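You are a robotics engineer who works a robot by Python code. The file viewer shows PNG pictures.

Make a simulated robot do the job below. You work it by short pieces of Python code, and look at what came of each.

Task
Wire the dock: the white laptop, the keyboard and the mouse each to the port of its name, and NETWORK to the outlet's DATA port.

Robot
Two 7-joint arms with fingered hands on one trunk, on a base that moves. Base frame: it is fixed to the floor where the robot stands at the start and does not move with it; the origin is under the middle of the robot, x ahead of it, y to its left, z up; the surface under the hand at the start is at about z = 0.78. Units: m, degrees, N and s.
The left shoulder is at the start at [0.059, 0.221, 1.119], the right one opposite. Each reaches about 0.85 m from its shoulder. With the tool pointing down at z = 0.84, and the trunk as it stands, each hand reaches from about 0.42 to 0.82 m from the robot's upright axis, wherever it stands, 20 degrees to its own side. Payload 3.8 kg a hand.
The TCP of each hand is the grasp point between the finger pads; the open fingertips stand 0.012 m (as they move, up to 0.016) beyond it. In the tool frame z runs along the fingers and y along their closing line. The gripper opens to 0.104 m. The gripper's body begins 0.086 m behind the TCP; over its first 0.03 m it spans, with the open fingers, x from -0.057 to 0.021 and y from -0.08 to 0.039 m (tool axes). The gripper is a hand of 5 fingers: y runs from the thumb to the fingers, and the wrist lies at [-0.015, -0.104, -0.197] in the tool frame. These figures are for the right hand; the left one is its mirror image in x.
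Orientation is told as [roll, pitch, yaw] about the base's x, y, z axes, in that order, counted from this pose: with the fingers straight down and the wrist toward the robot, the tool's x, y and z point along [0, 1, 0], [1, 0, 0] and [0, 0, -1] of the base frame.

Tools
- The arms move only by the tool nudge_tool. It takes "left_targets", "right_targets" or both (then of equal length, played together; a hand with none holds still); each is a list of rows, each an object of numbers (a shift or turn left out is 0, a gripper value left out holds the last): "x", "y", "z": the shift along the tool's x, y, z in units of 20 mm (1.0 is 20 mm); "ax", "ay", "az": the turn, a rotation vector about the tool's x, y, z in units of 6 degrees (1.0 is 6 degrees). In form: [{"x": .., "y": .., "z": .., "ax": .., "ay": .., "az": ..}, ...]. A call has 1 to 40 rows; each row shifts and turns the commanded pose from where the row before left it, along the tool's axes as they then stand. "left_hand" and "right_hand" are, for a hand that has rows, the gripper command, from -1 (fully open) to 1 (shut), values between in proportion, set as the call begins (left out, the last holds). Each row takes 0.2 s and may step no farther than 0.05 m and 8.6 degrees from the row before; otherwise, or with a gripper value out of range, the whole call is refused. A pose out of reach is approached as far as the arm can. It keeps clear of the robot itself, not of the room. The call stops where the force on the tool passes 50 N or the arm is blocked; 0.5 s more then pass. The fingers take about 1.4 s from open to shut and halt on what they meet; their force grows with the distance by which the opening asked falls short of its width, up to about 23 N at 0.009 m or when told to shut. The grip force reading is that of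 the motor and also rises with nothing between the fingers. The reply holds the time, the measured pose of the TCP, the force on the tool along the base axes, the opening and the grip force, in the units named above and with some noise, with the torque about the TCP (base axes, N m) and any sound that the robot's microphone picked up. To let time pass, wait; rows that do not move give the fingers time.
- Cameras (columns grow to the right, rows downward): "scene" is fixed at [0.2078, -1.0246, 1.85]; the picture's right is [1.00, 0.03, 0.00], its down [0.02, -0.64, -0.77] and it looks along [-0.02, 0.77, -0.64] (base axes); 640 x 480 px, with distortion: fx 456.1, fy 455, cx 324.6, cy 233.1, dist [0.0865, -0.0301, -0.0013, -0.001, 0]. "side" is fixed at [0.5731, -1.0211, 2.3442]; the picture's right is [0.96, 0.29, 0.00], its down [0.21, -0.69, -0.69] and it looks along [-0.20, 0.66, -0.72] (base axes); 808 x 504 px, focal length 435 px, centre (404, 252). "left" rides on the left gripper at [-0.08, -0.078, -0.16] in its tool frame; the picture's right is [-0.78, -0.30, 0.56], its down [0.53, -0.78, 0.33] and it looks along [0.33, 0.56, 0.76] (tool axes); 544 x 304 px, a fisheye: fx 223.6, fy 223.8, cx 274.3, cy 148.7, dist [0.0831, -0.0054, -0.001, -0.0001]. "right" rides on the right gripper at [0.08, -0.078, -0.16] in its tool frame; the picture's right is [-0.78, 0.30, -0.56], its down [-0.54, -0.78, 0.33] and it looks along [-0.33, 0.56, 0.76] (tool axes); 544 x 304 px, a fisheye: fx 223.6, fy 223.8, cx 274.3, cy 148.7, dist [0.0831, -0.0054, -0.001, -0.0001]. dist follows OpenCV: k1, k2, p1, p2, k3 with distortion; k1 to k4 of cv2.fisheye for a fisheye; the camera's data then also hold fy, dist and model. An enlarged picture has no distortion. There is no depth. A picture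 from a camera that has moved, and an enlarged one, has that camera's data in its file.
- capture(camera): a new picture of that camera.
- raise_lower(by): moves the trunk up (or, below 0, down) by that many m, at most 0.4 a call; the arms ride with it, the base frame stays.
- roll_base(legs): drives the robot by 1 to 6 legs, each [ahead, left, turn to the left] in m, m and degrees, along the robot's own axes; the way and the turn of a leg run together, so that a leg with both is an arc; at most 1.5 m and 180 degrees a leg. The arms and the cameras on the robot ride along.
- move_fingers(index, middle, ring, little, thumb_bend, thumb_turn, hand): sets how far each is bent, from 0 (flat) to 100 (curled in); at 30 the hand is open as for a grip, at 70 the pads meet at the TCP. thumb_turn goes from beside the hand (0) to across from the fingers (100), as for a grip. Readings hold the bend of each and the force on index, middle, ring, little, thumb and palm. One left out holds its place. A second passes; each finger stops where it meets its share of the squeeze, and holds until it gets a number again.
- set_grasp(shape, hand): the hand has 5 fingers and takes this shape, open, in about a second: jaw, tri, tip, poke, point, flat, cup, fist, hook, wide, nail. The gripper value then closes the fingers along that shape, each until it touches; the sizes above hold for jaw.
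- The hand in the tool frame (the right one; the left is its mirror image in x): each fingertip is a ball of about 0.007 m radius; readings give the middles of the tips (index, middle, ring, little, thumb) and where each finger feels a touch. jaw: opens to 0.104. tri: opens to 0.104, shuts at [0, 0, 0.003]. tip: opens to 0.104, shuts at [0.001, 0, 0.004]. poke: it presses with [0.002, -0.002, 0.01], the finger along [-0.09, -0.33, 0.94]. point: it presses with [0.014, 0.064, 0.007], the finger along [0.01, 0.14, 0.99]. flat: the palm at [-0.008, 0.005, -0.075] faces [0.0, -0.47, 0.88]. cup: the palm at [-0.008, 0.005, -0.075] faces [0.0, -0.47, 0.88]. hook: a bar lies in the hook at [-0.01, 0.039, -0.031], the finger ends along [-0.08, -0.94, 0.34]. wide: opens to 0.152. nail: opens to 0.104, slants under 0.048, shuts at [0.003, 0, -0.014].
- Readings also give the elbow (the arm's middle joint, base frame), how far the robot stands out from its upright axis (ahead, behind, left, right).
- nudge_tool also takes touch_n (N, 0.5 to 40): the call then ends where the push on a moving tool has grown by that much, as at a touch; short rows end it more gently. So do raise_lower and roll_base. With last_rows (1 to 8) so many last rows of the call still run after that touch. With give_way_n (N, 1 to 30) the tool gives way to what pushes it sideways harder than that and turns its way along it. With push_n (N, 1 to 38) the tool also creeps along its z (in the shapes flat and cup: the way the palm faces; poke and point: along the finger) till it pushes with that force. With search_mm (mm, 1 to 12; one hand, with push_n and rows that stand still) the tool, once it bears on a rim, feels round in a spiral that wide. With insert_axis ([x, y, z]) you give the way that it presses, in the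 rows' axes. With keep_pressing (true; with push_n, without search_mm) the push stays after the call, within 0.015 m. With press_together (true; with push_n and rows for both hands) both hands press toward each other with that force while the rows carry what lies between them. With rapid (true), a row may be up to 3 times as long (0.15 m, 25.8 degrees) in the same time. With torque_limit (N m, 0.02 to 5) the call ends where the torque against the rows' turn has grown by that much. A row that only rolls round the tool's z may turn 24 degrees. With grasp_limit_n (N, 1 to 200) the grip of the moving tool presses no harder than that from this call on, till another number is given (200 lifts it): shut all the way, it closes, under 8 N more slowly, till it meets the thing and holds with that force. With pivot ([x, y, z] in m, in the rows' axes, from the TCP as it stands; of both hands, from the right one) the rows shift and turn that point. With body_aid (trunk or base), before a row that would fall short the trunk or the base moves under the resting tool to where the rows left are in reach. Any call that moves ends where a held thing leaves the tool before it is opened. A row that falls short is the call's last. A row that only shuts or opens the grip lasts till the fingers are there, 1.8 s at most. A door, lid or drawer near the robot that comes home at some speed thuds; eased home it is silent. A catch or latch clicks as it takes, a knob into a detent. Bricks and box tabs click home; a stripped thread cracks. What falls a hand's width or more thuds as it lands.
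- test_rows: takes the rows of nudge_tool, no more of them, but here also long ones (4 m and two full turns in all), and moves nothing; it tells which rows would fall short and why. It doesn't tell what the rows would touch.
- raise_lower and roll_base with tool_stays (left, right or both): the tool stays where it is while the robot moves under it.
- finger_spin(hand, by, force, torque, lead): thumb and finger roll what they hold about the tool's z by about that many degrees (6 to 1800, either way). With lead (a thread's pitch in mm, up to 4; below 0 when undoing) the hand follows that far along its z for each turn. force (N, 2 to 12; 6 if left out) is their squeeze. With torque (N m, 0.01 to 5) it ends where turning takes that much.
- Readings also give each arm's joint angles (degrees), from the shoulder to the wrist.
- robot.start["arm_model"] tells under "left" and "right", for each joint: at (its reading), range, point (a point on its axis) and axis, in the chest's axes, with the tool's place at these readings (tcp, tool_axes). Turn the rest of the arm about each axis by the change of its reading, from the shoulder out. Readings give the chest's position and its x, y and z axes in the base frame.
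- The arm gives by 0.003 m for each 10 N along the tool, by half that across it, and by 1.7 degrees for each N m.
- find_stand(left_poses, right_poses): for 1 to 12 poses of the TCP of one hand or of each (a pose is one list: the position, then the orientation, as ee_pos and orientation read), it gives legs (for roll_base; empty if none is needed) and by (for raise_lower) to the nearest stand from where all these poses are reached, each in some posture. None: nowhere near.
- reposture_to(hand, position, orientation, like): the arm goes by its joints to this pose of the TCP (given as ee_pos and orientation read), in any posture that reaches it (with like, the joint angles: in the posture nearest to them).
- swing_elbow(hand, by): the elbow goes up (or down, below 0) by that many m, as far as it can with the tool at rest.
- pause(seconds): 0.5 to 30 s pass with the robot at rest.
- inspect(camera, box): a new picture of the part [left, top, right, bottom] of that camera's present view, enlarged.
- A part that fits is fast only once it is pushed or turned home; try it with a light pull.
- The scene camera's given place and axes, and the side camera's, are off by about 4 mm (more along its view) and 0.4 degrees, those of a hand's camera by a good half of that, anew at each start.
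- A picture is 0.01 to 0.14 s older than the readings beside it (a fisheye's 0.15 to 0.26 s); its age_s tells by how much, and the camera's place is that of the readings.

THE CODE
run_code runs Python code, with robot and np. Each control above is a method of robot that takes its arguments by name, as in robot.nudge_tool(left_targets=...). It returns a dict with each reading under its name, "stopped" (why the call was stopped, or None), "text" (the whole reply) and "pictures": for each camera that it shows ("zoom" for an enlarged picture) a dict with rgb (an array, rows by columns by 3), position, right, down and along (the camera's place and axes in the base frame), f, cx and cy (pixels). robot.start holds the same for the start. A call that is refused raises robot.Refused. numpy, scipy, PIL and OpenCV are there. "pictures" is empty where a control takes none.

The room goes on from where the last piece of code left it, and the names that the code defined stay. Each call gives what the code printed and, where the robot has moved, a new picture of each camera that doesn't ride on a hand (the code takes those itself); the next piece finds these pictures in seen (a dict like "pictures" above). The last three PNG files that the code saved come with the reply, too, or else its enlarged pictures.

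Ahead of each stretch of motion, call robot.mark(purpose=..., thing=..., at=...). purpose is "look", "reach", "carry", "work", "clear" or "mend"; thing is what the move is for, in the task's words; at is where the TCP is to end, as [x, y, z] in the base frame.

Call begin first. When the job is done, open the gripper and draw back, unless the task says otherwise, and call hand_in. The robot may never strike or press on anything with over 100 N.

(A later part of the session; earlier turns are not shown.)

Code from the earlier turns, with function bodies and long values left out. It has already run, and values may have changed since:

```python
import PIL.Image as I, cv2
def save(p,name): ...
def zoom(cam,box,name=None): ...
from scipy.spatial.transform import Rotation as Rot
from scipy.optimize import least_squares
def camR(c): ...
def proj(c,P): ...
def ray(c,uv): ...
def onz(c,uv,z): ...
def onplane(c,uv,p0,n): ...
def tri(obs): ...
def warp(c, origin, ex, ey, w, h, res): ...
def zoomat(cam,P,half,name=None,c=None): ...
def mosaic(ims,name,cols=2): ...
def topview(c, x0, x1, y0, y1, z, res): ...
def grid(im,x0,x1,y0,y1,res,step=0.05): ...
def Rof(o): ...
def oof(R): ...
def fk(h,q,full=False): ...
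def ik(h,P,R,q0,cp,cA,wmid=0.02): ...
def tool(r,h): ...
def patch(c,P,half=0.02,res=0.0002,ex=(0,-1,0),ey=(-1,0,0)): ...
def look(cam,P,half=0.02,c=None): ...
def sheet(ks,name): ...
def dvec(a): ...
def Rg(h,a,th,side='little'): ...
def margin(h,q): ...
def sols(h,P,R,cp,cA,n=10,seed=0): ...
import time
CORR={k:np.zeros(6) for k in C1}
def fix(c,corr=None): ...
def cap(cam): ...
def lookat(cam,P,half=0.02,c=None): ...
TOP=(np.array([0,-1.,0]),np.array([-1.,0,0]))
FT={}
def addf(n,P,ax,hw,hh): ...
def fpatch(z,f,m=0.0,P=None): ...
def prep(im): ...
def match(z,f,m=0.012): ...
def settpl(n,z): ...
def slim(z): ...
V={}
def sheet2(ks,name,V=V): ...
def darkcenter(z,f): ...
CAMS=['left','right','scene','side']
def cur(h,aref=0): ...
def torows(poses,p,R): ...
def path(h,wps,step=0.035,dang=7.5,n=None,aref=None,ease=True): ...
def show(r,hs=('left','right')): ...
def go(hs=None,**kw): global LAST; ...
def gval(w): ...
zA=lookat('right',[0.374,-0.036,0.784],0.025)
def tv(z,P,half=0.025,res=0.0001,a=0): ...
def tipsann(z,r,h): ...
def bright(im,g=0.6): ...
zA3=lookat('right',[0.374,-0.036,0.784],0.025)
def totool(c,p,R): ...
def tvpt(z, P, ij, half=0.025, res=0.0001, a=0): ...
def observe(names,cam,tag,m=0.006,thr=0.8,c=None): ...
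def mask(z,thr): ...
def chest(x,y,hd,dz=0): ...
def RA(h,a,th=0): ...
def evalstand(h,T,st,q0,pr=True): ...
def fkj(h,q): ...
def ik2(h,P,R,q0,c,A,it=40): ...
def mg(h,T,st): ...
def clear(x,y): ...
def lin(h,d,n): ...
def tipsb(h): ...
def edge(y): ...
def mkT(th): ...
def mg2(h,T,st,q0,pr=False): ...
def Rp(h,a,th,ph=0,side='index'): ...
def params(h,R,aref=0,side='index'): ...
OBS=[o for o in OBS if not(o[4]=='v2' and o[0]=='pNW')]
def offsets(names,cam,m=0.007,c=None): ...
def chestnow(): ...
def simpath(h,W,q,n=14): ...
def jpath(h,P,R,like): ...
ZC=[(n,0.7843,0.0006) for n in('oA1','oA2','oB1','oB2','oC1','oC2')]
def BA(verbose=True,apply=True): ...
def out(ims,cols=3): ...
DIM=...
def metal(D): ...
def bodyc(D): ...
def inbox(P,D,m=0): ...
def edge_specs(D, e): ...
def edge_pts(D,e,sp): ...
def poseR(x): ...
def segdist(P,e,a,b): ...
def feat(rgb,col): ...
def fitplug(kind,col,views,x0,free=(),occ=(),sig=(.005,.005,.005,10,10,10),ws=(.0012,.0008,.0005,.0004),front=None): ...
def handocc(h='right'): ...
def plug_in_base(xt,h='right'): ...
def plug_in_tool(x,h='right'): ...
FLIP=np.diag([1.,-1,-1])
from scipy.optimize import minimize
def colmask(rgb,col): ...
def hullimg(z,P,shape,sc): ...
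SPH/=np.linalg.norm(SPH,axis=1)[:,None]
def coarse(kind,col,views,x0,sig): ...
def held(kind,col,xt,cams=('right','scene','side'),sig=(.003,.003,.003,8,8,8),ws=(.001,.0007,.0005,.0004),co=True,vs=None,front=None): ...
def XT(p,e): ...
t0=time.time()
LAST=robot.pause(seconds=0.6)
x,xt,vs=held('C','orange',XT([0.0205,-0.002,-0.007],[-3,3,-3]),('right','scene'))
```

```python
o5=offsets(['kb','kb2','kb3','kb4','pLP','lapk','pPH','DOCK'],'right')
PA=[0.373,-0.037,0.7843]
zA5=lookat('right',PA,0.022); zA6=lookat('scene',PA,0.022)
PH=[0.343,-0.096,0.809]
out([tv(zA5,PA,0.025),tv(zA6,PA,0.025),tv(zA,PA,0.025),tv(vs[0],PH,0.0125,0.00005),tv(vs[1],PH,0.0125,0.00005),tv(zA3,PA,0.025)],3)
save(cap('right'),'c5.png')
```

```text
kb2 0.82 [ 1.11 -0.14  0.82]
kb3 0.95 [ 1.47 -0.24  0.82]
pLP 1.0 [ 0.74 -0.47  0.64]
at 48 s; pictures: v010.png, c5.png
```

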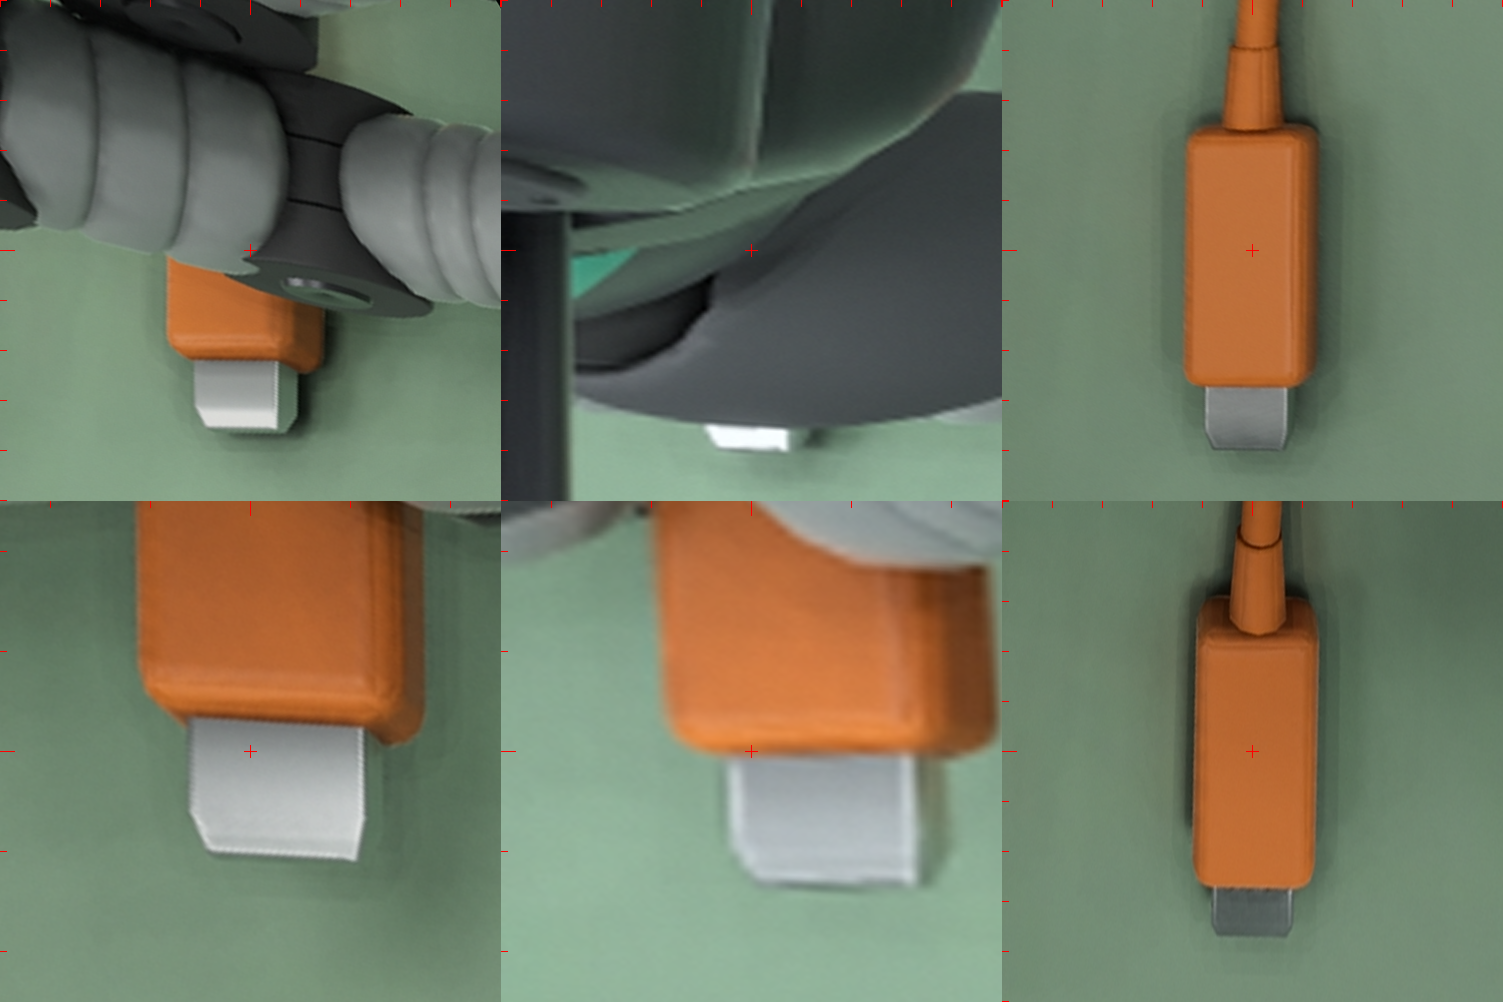

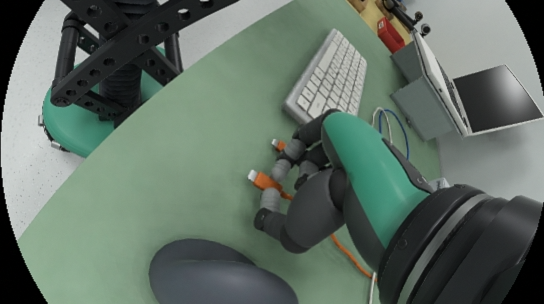

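```python
for n,z,uv,sc in o5:
    if sc>0.9: OBS.append((n,z,uv,sc,'v5'))
for n,z,ij,tag in [('oA1',zA5,(195,414),'v5'),('oA2',zA5,(277,414),'v5'),('oA3',zA5,(207,428),'v5'),('oA4',zA5,(276,430),'v5'),('oA3',zA6,(217,448),'v5'),('oA4',zA6,(285,448),'v5'),('oA3',zA,(212,448),'v0'),('oA4',zA,(279,448),'v0')]:
    if n not in FT: addf(n,np.array(PA)+[-0.019,0,0],TOP,0.002,0.002)
    OBS.append((n,slim(z),tvpt(z,PA,ij),1,tag))
for n,a,b in [('oh1',(190,312),(234,347)),('oh3',(207,348),(256,379)),('oh4',(356,356),(413,380))]:
    addf(n,np.array(PH)+[-0.005,0,0],TOP,0.002,0.002)
    for z,ij in ((vs[0],a),(vs[1],b)): OBS.append((n,slim(z),tvpt(z,PH,ij,0.0125,0.00005),1,'v5'))
TAGSIG={'v1':7,'v4':7,'v3':3}
def BA(verbose=True,apply=True):
    global VS
    names=sorted({o[0] for o in OBS}); ix={n:i for i,n in enumerate(names)}
    tags=sorted({(o[4],o[1]['cam']) for o in OBS if o[1]['cam'] in('left','right')}); tx={t:i for i,t in enumerate(tags)}
    x0=np.r_[np.concatenate([CORR[c] for c in CAMS]),np.concatenate([FT[n]['P'] for n in names]),np.zeros(6*len(tags))]
    ii=np.array([ix[o[0]] for o in OBS]); kk=np.array([CAMS.index(o[1]['cam']) for o in OBS]); RR=np.array([camR(o[1]) for o in OBS]); pp=np.array([o[1]['position'] for o in OBS])
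    dd=np.array([camR(o[1])@ray(o[1],o[2]) for o in OBS]); tt=np.array([tx.get((o[4],o[1]['cam']),len(tags)) for o in OBS])
    sg=np.array([max(0.00012 if (o[0][0] in'pl' and o[0] not in('ltab','lapk')) or o[0] in('DOCK','NET') or o[0][0]=='T' else 0.0004 if o[0][0]!='o' or o[0]=='otabL' else 0.0002,0.00022 if o[1]['cam'] in('scene','side') else 0) for o in OBS])
    N=len(names); ts=np.array([TAGSIG.get(t[0],1) for t in tags])[:,None]
    def res(x,parts=False):
        cs=x[:24].reshape(4,6); Ps=x[24:24+3*N].reshape(-1,3); vs=x[24+3*N:].reshape(-1,6); v2=np.vstack([vs,np.zeros(6)])
        dR=Rot.from_rotvec(cs[:,:3]).as_matrix()
        q=np.einsum('nij,nj->ni',dR[kk],np.einsum('nij,nj->ni',RR,Ps[ii]-pp)-cs[kk,3:]); q=q+np.cross(v2[tt,:3],q)-v2[tt,3:]
        e1=(q-dd*(q*dd).sum(1)[:,None])/sg[:,None]
        pr=np.concatenate([cs[k]/np.r_[[np.radians(.25 if k<2 else .4)]*3,[.003 if k<2 else .005]*3] for k in range(4)])
        pv=(vs/np.r_[[np.radians(.03)]*3,[.00015]*3]/ts).ravel()
        G=lambda n:Ps[ix[n]]; st=[]
        a=[G('p'+s) for s in('PH','MO','LA','KB','NW')]
        for j in range(3): st+=list((a[j]-2*a[j+1]+a[j+2])/0.0001)
        st+=[(a[0][2]-a[4][2])/0.0001,(G('pVO')[2]-G('pDA')[2])/0.0001]
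        st+=[(G('dtabR')[2]-G(n)[2])/0.0005 for n in('otabL','ltab')]+[(G(n)[2]-z)/s for n,z,s in ZC]
        if parts: return e1,np.array(st),vs
        return np.r_[e1.ravel(),pr,pv,st]
    s=least_squares(res,x0,x_scale=0.001,loss='soft_l1',f_scale=2.5); x=s.x
    sd=np.sqrt(np.diag(np.linalg.pinv(s.jac.T@s.jac))); e1,st,vs=res(x,True); VS=dict(zip(tags,vs))
    if apply:
        for k,c in enumerate(CAMS): CORR[c]=x[6*k:6*k+6]
        for n in names: FT[n]['P']=x[24+3*ix[n]:27+3*ix[n]]
    if verbose:
        print('cost',round(s.cost,1),'n',len(OBS))
        for k,c in enumerate(CAMS): print(c,np.round(np.degrees(x[6*k:6*k+3]),2),np.round(x[6*k+3:6*k+6]*1e3,1),'sd',np.round(np.degrees(sd[6*k:6*k+3]),2),np.round(sd[6*k+3:6*k+6]*1e3,1))
        for n in names:
            if verbose>1 or n[0]=='p': print(n,x[24+3*ix[n]:27+3*ix[n]],np.round(sd[24+3*ix[n]:27+3*ix[n]]*1e3,1))
        print('bad',[(o[0],o[1]['cam'],o[4],float(round(np.linalg.norm(e),1))) for o,e in zip(OBS,e1) if np.linalg.norm(e)>2.5],'st',np.round(st[-len(ZC):],1))
        for t,v in VS.items(): print(t,np.round(np.degrees(v[:3]),2),np.round(v[3:]*1e3,2))
BA(); p,R=tool(LAST,'right')
for n in('oh1','oh3','oh4'): print(R.T@(FT[n]['P']-p)*1000)
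```

```text
cost 29.3 n 124
left [ 0.03  0.14 -0.26] [ 3.5 -1.3  1.1] sd [0.1  0.11 0.09] [0.9 0.9 0.8]
right [-0.06  0.15  0.05] [ 1.  -0.1 -5.2] sd [0.1  0.06 0.08] [0.4 0.6 0.6]
scene [ 0.18 -0.21  0.03] [0.8 0.  2.1] sd [0.06 0.09 0.1 ] [2.  1.7 1.7]
side [ 0.19 -0.09 -0.14] [3.3 0.7 5.6] sd [0.08 0.08 0.1 ] [2.4 2.5 2.2]
pDA [ 0.6502 -0.3715  0.8183] [0.5 0.6 0.6]
pKB [ 0.6596 -0.084   0.818 ] [0.4 0.6 0.6]
pLA [ 0.6646 -0.0345  0.818 ] [0.5 0.6 0.6]
pLP [0.6258 0.2741 0.8979] [1.  0.9 0.7]
pMO [0.6697 0.015  0.818 ] [0.6 0.6 0.6]
pNW [ 0.6545 -0.1335  0.818 ] [0.4 0.6 0.6]
pPH [0.6747 0.0644 0.818 ] [0.6 0.7 0.6]
pVO [ 0.6558 -0.3159  0.8183] [0.4 0.5 0.6]
bad [] st [-0.5 -0.5  0.2  0.1  0.3  0.3]
('v0', 'left') [ 0.  0. -0.] [ 0.01 -0.    0.  ]
('v0', 'right') [ 0.03 -0.03  0.01] [0.04 0.09 0.12]
('v1', 'right') [-0.03 -0.02  0.32] [ 1.29  0.31 -1.25]
('v2', 'right') [-0.04  0.01 -0.  ] [-0.01 -0.13 -0.09]
('v3', 'right') [ 0.02  0.05 -0.08] [-0.04 -0.04 -0.45]
('v4', 'right') [ 0.08 -0.01  0.05] [1.52 0.35 0.95]
('v5', 'right') [ 0.01  0.02 -0.  ] [-0.07  0.02  0.01]
[23.3945  3.2703 -6.1078]
[24.9089  2.9443 -5.247 ]
[25.0764 -3.9904 -4.2196]
at 48 s; pictures: none, as the robot has not moved
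```

```python
robot.mark(purpose='mend',thing='laptop cable plug: seat it anew in the nails',at=[0.361,-0.0955,0.773])
go(right_targets=path('right',[[0.3612,-0.0952,0.7785,182.5,0,-1.5]],n=4))
go(right_targets=[{},{}]+lin('right',[0,0,-0.003],2)+lin('right',[0,0,-0.006],6),right_hand=gval(0.019),touch_n=3); print(tipsb('right'))
p,R=tool(LAST,'right'); out([lookat('right',p+R@[0.008,0.0,-0.012],0.022)],1)
```

```text
t 49.6 stopped: None
right [ 0.3603 -0.0942  0.7773] [-177.6    0.2   -1.4] F [-0.2, 0.4, 0.1] T [0.02, -0.01, 0.0] open 0.0061 grip 5.1 ff [4.7, 0.1, 0.0, 0.1, 5.3, 0.1]
   q [4.6, 110.0, -94.4, 112.7, 44.2, 38.6, -6.3] tips [0.0042, 0.0094, -0.0136] [0.0042, -0.0138, -0.0137]
   right_touch: [[0.0003, 0.0042, -0.0078], -, -, -, [0.0008, -0.0089, -0.0085]]
   right joints allow a turn about the tool's z of: [120.0, -210.0]
   robot x, y, heading: [0.0223, 0.1705, 43.2]
   chest position: [0.0143, 0.1616, 1.2317]
t 52.8 stopped: stopped in row 9 (right hand): the force on the tool changed by as much as was asked; the commanded pose now lies on the row's line, as far along as the tool got
right [ 0.3613 -0.0957  0.773 ] [-177.6    0.2   -1.4] F [0.3, -0.2, 2.2] T [0.01, -0.02, -0.01] open 0.0187 grip 0.0 ff [0.3, 0.0, 0.0, 0.0, 0.7, 0.1]
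   q [4.7, 109.0, -94.6, 112.0, 44.5, 38.4, -6.7] tips [0.0025, 0.0169, -0.0131] [0.0028, -0.0181, -0.0154]
   right_touch: [[0.0071, 0.012, -0.0069], -, -, -, [0.0023, -0.0188, -0.0076]]
   right joints allow a turn about the tool's z of: [120.0, -210.0]
   robot x, y, heading: [0.0223, 0.1704, 43.2]
   chest position: [0.0141, 0.1617, 1.2317]
   stopped in row 9 (right hand): the force on the tool changed by as much as was asked; the commanded pose now lies on the row's line, as far along as the tool got
[[ 0.3582 -0.0792  0.7865]
 [ 0.3593 -0.1143  0.788 ]]
at 53 s; pictures: scene, side, v011.png
```

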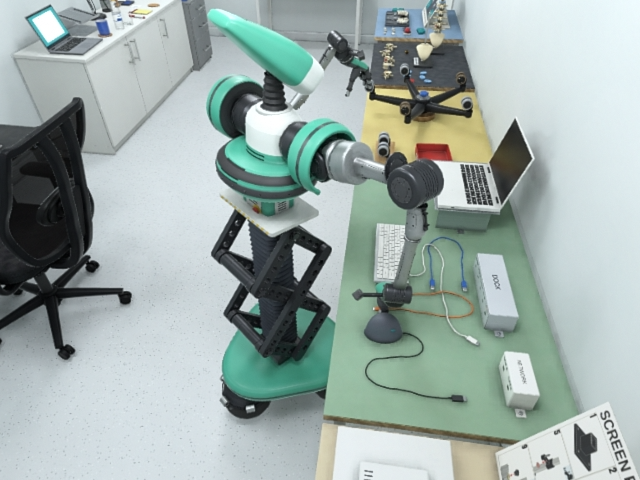

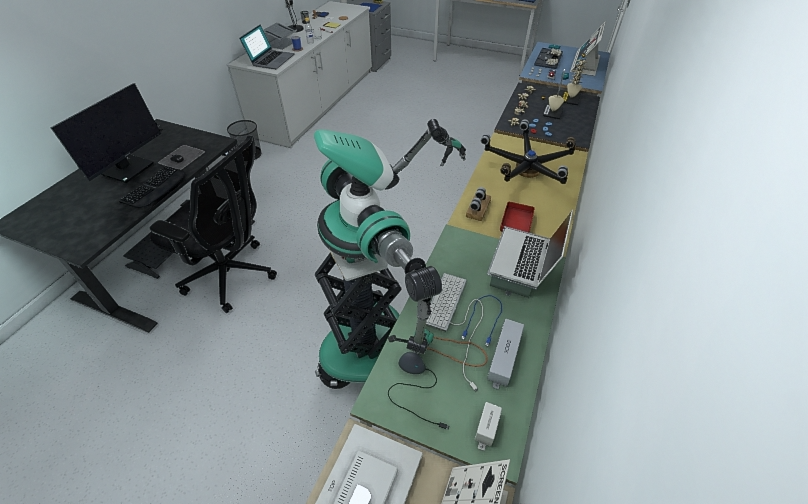

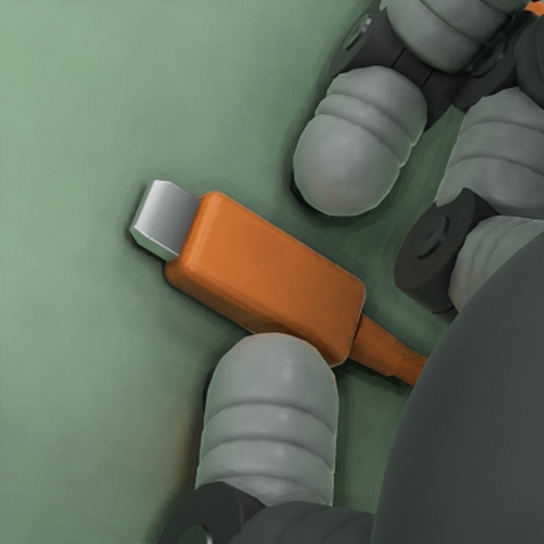

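```python
go(right_targets=[{}]*5,right_hand=1,grasp_limit_n=5,push_n=3)
robot.mark(purpose='carry',thing='laptop cable plug to the dock LAPTOP port',at=[0.645,-0.034,0.808])
go(right_targets=lin('right',[0,0,0.004],1)+lin('right',[0,0,0.024],3)+[{}]); print(tipsb('right'))
x,xt,vs=held('C','orange',XT([0.0195,-0.002,-0.010],[0,0,0]),('right','scene'))
```

```text
t 54.7 stopped: None
right [ 0.3617 -0.0953  0.7727] [-177.6    0.2   -1.4] F [0.8, 0.2, 3.0] T [0.02, 0.01, -0.02] open 0.0082 grip 4.8 ff [5.6, 0.0, 0.1, 0.1, 4.2, 0.0]
   q [4.7, 108.9, -94.5, 111.9, 44.5, 38.4, -6.6] tips [0.0032, 0.0101, -0.0141] [0.003, -0.0132, -0.0152]
   left_mean force: [0.02, -0.24, -0.02]
   right_mean force: [0.69, 0.41, 2.92]
   right_touch: [[0.0047, 0.0064, -0.0108], -, -, -, [0.0028, -0.0076, -0.0127]]
   right joints allow a turn about the tool's z of: [120.0, -210.0]
   robot x, y, heading: [0.0223, 0.1704, 43.2]
   chest position: [0.0141, 0.1618, 1.2317]
t 55.9 stopped: None
right [ 0.3615 -0.0935  0.7997] [-177.6    0.2   -1.4] F [-0.2, -0.1, -0.1] T [0.0, -0.03, 0.03] open 0.0077 grip 5.0 ff [4.6, 0.1, 0.0, 0.0, 4.6, 0.1]
   q [4.0, 114.3, -93.9, 116.1, 43.3, 39.3, -5.3] tips [0.0037, 0.0102, -0.0134] [0.003, -0.0132, -0.0152]
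   right_touch: [[0.0029, 0.0054, -0.0115], -, -, -, [0.0019, -0.0081, -0.0119]]
   right joints allow a turn about the tool's z of: [120.0, -210.0]
   robot x, y, heading: [0.0223, 0.1704, 43.2]
   chest position: [0.0141, 0.1617, 1.2317]
[[ 0.3574 -0.0838  0.8134]
 [ 0.3591 -0.1072  0.8146]]
plug [ 0.3434 -0.0957  0.8095] yaw,pitch,roll [-179.1    0.     0.5] sd [0.13 0.22 0.33] [0.6 0.9 1.2] n [45, 36] med 0.2 {}
in tool [18.2513 -1.1613 -9.7317] [-1.5  0.3  1.9]
at 56 s; pictures: scene, side, v012.png
```

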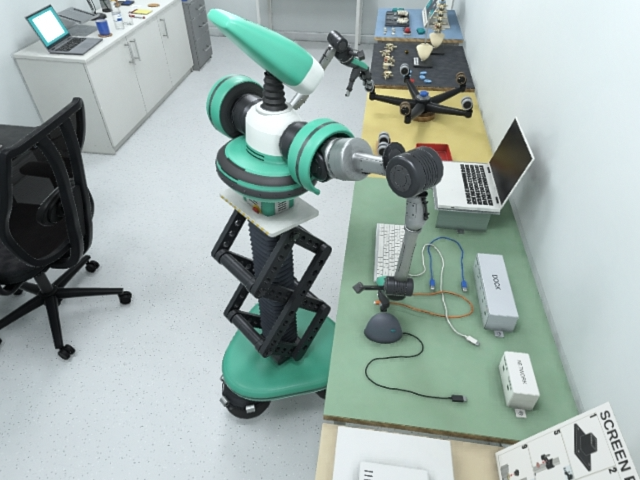

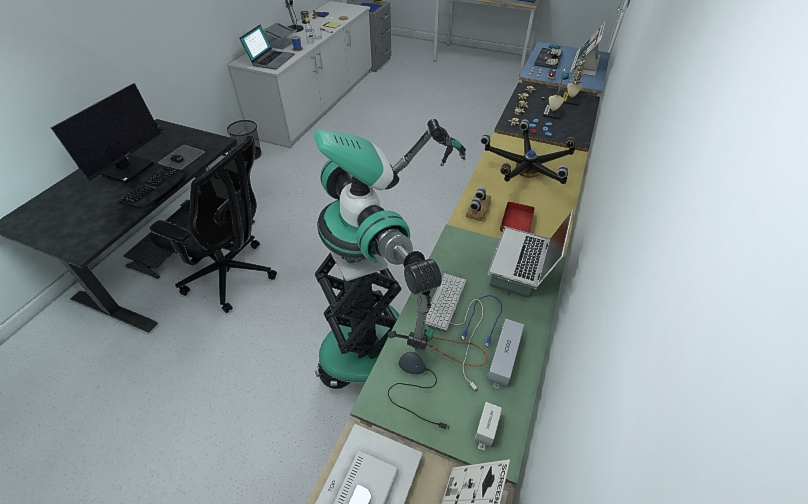

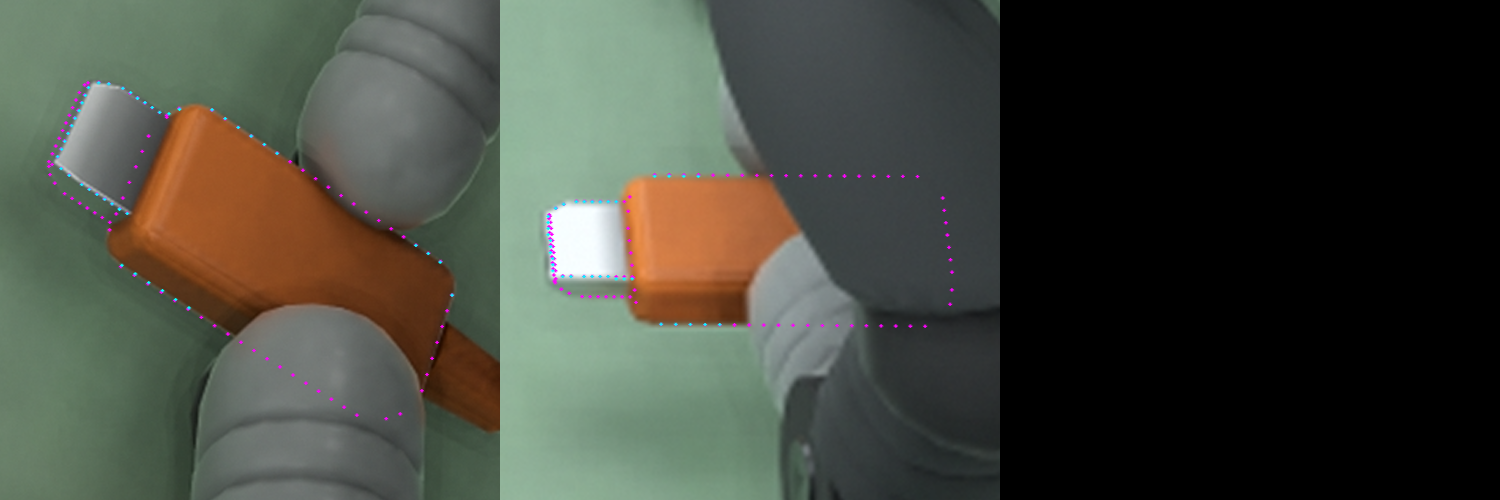

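```python
def dockdir():
    v=FT['pPH']['P']-FT['pNW']['P']; return np.degrees(np.arctan2(v[1],v[0]))-90
def handfor(xt,P,a,aref,pitch=0,roll=0):
    Rpl=Rot.from_euler('ZYX',[a,pitch,roll],degrees=True).as_matrix(); Rh=Rpl@xt[1].T
    return np.r_[np.array(P)-Rh@xt[0],params('right',Rh,aref)]
aD=dockdir(); print(aD)
w=handfor(xt,FT['pLA']['P']-dvec(aD)*(0.018+DIM['C']['l']),aD,360); print(w)
rows=path('right',[[0.375,-0.095,0.84,190,0],[0.44,-0.135,0.86,240,0],[0.5,-0.145,0.86,300,0],[0.56,-0.07,0.84,345,0],w],aref=182,step=0.025,dang=6.5)
print(len(rows),robot.test_rows(right_targets=rows)['text'])
```

```text
-5.832136788241499
[  0.6218  -0.0321   0.8082 355.6307   0.235   -1.9026]
31 every row is in reach
right fingertips at the last pose, as now bent (base frame): [[0.623, -0.044, 0.822], [0.613, -0.029, 0.866], [0.596, -0.025, 0.873], [0.584, -0.023, 0.879], [0.625, -0.021, 0.824]]
at 56 s; pictures: scene, side
```

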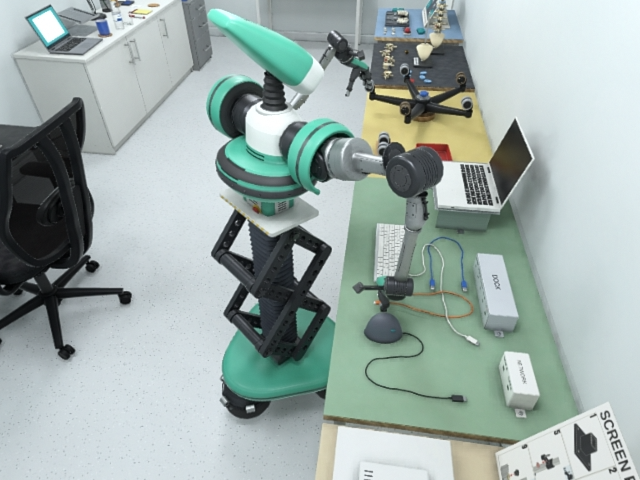

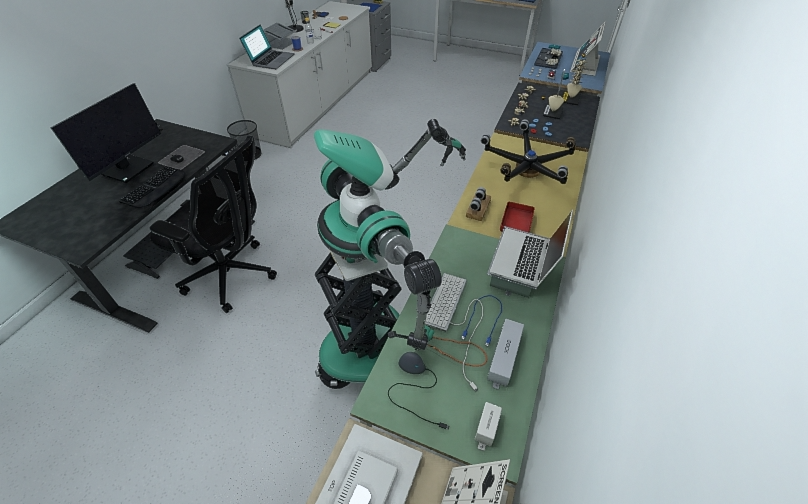

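```python
go(right_targets=rows+[{},{}])
c=cap('right'); 
x0=plug_in_base(xt); vs=[lookat(cm,x0[:3],0.03) for cm in('right','scene','side')]; out(vs+[c],2)
```

```text
t 62.6 stopped: None
right [ 0.6203 -0.0331  0.8092] [-4.7  0.2 -1.9] F [0.5, -0.4, -0.8] T [0.01, 0.04, -0.01] open 0.0063 grip 5.0 ff [4.5, 0.0, 0.0, 0.1, 4.3, 0.1]
   q [-59.6, 132.5, -3.4, 90.0, -75.9, 57.5, -21.0] tips [0.0037, 0.0095, -0.0124] [0.0031, -0.0143, -0.0141]
   left_mean force: [-0.33, 0.5, -0.03]
   right_mean force: [0.03, 0.19, -0.24]
   right_touch: [[0.0008, 0.0042, -0.01], -, -, -, [0.0019, -0.0082, -0.012]]
   right joints allow a turn about the tool's z of: [30.0, -80.0]
   robot x, y, heading: [0.0223, 0.1704, 43.2]
   chest position: [0.014, 0.1615, 1.2322]
at 63 s; pictures: scene, side, v013.png
```

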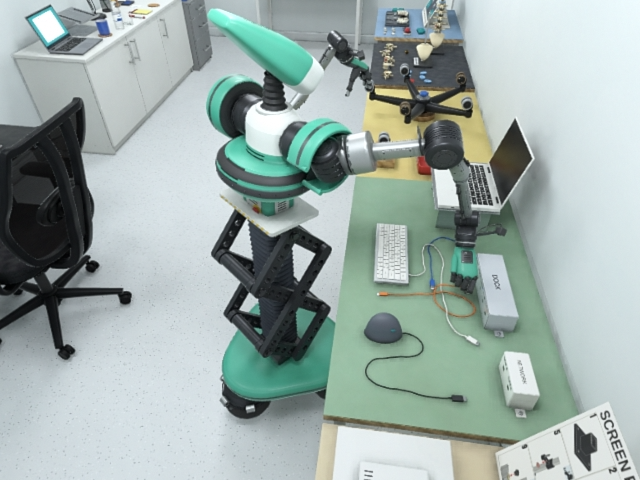

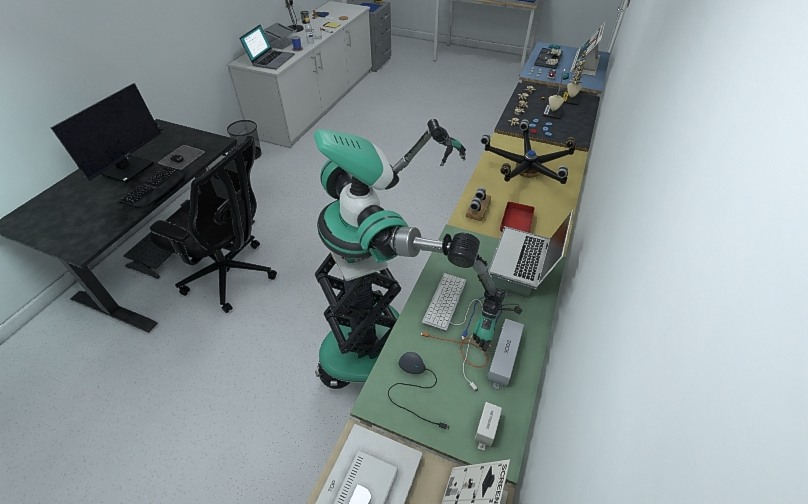

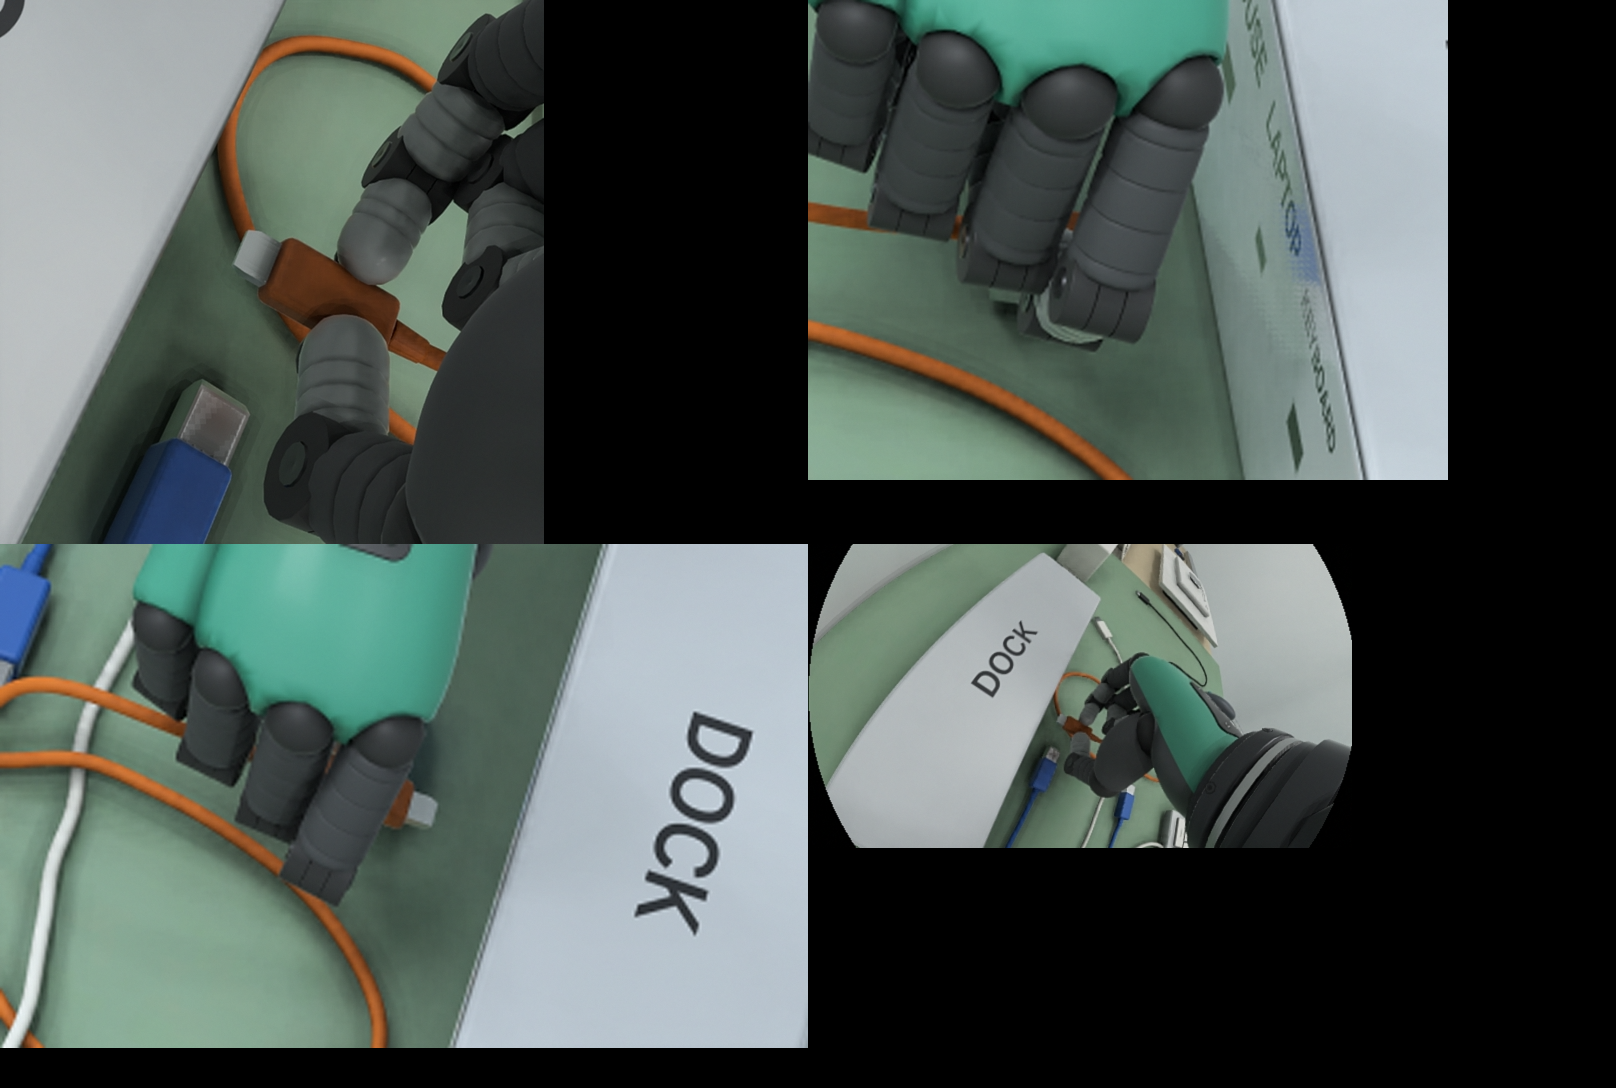

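```python
# extra lettering patches on the dock's top, for views from above
zT=lookat('side',FT['DOCK']['P'],0.045)
for n,o in (('TD',0.02),('TK',-0.02)):
    addf(n,FT['DOCK']['P']+dvec(aD+90)*o,TOP,0.008,0.011); settpl(n,V['DOCK','right','v2'])
    for key,z in (('v2',V['DOCK','right','v2']),('v0',V['DOCK','right']),('v0',V['DOCK','left']),('v1',V['DOCK','scene','v1']),('v2',zT)):
        uv,sc=match(z,FT[n],0.005); print(n,z['cam'],round(sc,2),end=' | ')
        if sc>0.9: OBS.append((n,slim(z),uv,sc,key))
print(); offsets(['DOCK','TD','TK'],'right')
observe(['DOCK','TD','TK','NET','kb','kb4'],'right','v6')
BA(); aD=dockdir()
x,xt,vs=held('C','orange',xt,('right','side'),sig=(.003,.003,.003,8,12,8))
def tiperr(x,kind,port,a):
    t=x[:3]+poseR(x)[:,0]*DIM[kind]['l']; d=t-FT[port]['P']; e=np.array([d@dvec(a),d@dvec(a+90),d[2]])*1000
    print('tip: along %.2f  left %.2f  up %.2f | yaw %.1f pitch(down+) %.1f roll %.1f'%(*e,(x[3]-a+180)%360-180,x[4],x[5])); return e
tiperr(x,'C','pLA',aD)
```

```text
TD right 1.0 | TD right 1.0 | TD left 1.0 | TD scene 1.0 | TD side 1.0 | TK right 1.0 | TK right 1.0 | TK left 1.0 | TK scene 0.99 | TK side 0.99 | 
DOCK 0.99 [ 0.13 -0.41  0.29]
TD 1.0 [ 0.62 -0.26  0.14]
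TK 1.0 [ 0.45 -0.17  0.14]
right [('DOCK', 0.99), ('TD', 1.0), ('TK', 1.0), ('kb', 0.74), ('kb4', 0)]
cost 30.9 n 137
left [ 0.02  0.13 -0.27] [ 3.9 -1.5  1.3] sd [0.09 0.1  0.07] [0.7 0.7 0.7]
right [-0.06  0.13  0.03] [ 1.   0.1 -5. ] sd [0.09 0.05 0.05] [0.3 0.4 0.5]
scene [ 0.18 -0.23  0.02] [0.5 0.2 2.9] sd [0.06 0.07 0.07] [1.9 1.6 1.2]
side [ 0.2  -0.11 -0.15] [2.8 0.6 6.5] sd [0.07 0.07 0.08] [2.2 2.4 1.5]
pDA [ 0.65   -0.3716  0.8183] [0.4 0.4 0.5]
pKB [ 0.6595 -0.0843  0.818 ] [0.2 0.3 0.6]
pLA [ 0.6646 -0.0348  0.818 ] [0.2 0.3 0.6]
pLP [0.6258 0.2736 0.8979] [0.5 0.5 0.7]
pMO [0.6696 0.0146 0.8179] [0.2 0.3 0.6]
pNW [ 0.6544 -0.1338  0.818 ] [0.2 0.3 0.6]
pPH [0.6747 0.0641 0.8179] [0.3 0.4 0.6]
pVO [ 0.6557 -0.3161  0.8183] [0.3 0.3 0.5]
bad [] st [-0.4 -0.5  0.2  0.1  0.3  0.4]
('v0', 'left') [ 0.  0. -0.] [ 0.01 -0.    0.  ]
('v0', 'right') [ 0.03 -0.03  0.  ] [0.03 0.1  0.12]
('v1', 'right') [-0.07 -0.01  0.31] [ 1.26  0.08 -1.19]
('v2', 'right') [-0.04  0.   -0.  ] [ 0.02 -0.14 -0.08]
('v3', 'right') [ 0.02  0.05 -0.08] [-0.01 -0.05 -0.44]
('v4', 'right') [ 0.08 -0.01  0.06] [1.44 0.36 0.93]
('v5', 'right') [ 0.01  0.02 -0.  ] [-0.09  0.02  0.01]
('v6', 'right') [-0.  0.  0.] [-0.    0.02 -0.01]
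plug [ 0.6385 -0.0329  0.8163] yaw,pitch,roll [-4.9  2.3 -2.2] sd [0.07 0.08 0.12] [0.7 1.1 1.5] n [42, 28] med 0.21 {}
in tool [18.1064 -1.4018 -7.0792] [-0.1  2.5 -0.3]
tip: along -19.49  left -0.69  up -1.94 | yaw 1.0 pitch(down+) 2.3 roll -2.2
at 63 s; pictures: v014.png
```

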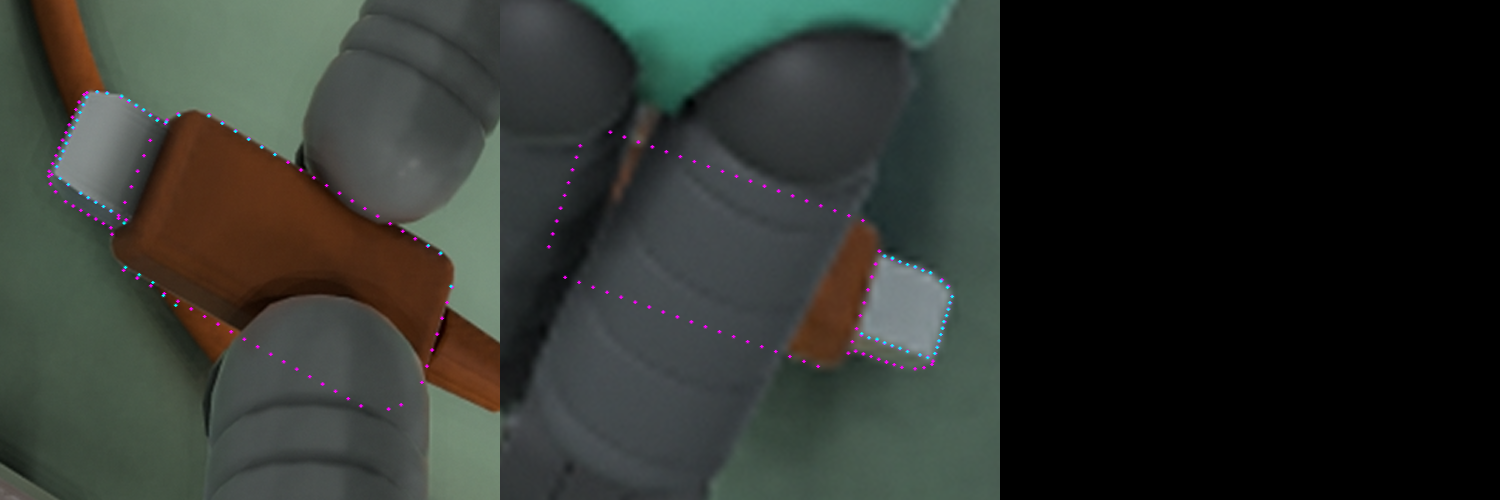

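```python
robot.mark(purpose='work',thing='laptop cable plug into the dock LAPTOP port',at=[0.646,-0.034,0.811])
def approach(xt,kind,port,a,gap,n=4,dz=0,dy=0,first=None):
    aref=cur('right',a)[3]; P=FT[port]['P']+[0,0,dz]+dvec(a+90)*dy; l=DIM[kind]['l']
    w=handfor(xt,P-dvec(a)*(gap+l),a,aref); wps=[w] if first is None else [handfor(xt,P-dvec(a)*(first+l),a,aref),w]
    return path('right',wps,n=n,aref=aref)
go(right_targets=approach(xt,'C','pLA',aD,0.003,n=5,first=0.011))
tiperr(plug_in_base(xt),'C','pLA',aD)
x,xt2,vs=held('C','orange',xt,('right','side'),sig=(.001,.001,.001,2,2,2),co=False); tiperr(x,'C','pLA',aD)
```

```text
t 64.1 stopped: None
right [ 0.6381 -0.0345  0.8107] [-5.4  2.6  0.6] F [-0.5, -0.6, 1.0] T [0.03, 0.0, 0.0] open 0.0063 grip 4.7 ff [4.5, 0.0, 0.1, 0.1, 4.3, 0.0]
   q [-58.6, 131.3, -3.9, 88.7, -76.7, 55.5, -20.7] tips [0.0037, 0.0095, -0.0124] [0.0031, -0.0143, -0.0141]
   right_touch: [[0.0009, 0.0039, -0.0106], -, -, -, [0.0017, -0.007, -0.012]]
   right joints allow a turn about the tool's z of: [30.0, -80.0]
   robot x, y, heading: [0.0223, 0.1704, 43.2]
   chest position: [0.0142, 0.1616, 1.2322]
tip: along -1.92  left -0.89  up 0.65 | yaw 0.4 pitch(down+) -0.1 roll 0.3
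plug [ 0.6549 -0.0342  0.8189] yaw,pitch,roll [-5.6 -0.6  1. ] sd [0.11 0.08 0.13] [0.5 0.8 1.5] n [21, 29] med 0.24 {}
in tool [17.0119 -1.9606 -7.4613] [-0.2  2.   0.4]
tip: along -3.03  left -0.35  up 1.05 | yaw 0.3 pitch(down+) -0.6 roll 1.0
at 64 s; pictures: scene, side, v015.png
```

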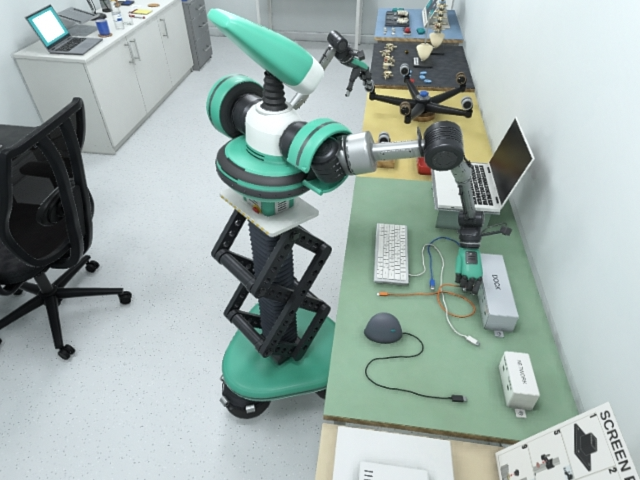

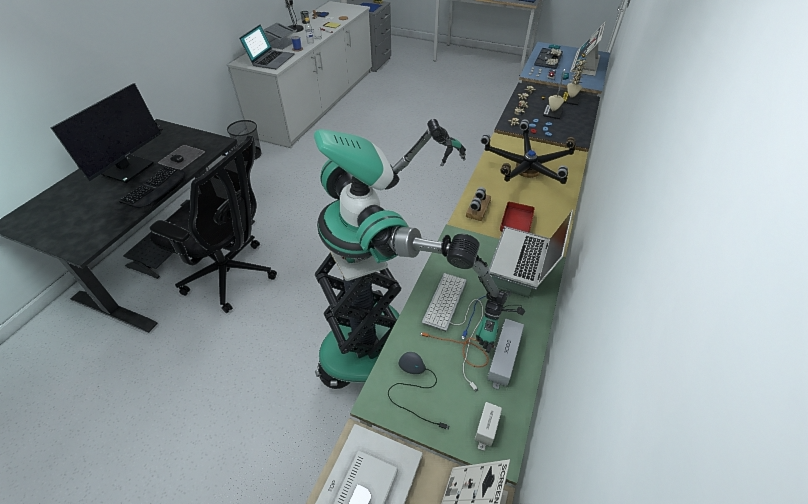

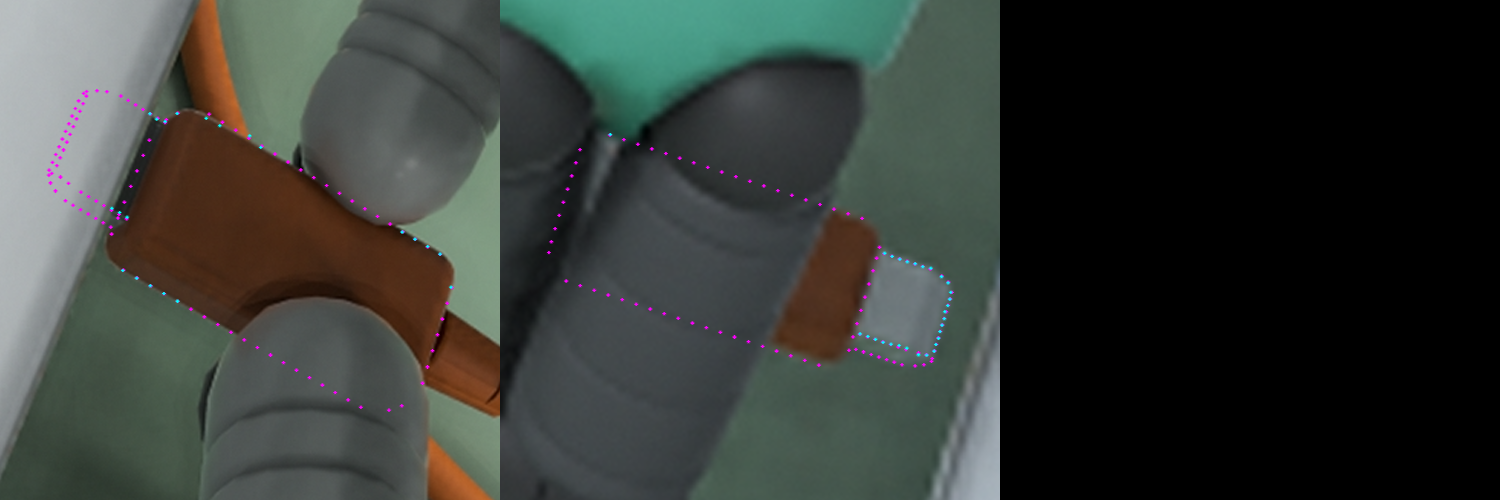

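```python
offsets(['TD','TK'],'right')
LAST=robot.pause(seconds=0.5); show(LAST,['right'])
offsets(['TD','TK'],'right')
tiperr(plug_in_base(xt),'C','pLA',aD)
x,xt2,vs=held('C','orange',xt,('right','side'),sig=(.001,.001,.001,2,2,2),co=False); tiperr(x,'C','pLA',aD)
```

```text
TD 0.99 [ 1.04 -0.09 -0.04]
TK 0.99 [ 0.97 -0.52  0.3 ]
t 64.6 stopped: None
right [ 0.6382 -0.0345  0.8107] [-5.4  2.7  0.6] F [-0.8, 0.3, -1.1] T [0.01, -0.04, 0.01] open 0.0063 grip 4.9 ff [4.6, 0.0, 0.0, 0.1, 4.3, 0.0]
   q [-58.6, 131.3, -3.9, 88.7, -76.7, 55.5, -20.6] tips [0.0037, 0.0095, -0.0124] [0.0031, -0.0143, -0.0141]
   left_mean force: [0.0, 0.06, 0.34]
   right_mean force: [-0.31, -0.08, 0.09]
   right_touch: [[0.0009, 0.0043, -0.0111], -, -, -, [0.0017, -0.0077, -0.012]]
   robot x, y, heading: [0.0223, 0.1704, 43.2]
   chest position: [0.0142, 0.1616, 1.2322]
TD 1.0 [ 0.95 -0.06 -0.05]
TK 0.99 [ 0.87 -0.36  0.18]
tip: along -1.83  left -0.88  up 0.70 | yaw 0.4 pitch(down+) -0.2 roll 0.3
plug [ 0.655  -0.0341  0.819 ] yaw,pitch,roll [-5.6 -0.7  0.9] sd [0.11 0.08 0.13] [0.5 0.8 1.4] n [20, 29] med 0.26 {}
in tool [17.0131 -2.0513 -7.4894] [-0.2  2.   0.3]
tip: along -2.95  left -0.25  up 1.12 | yaw 0.3 pitch(down+) -0.7 roll 0.9
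at 65 s; pictures: scene, side, v016.png
```

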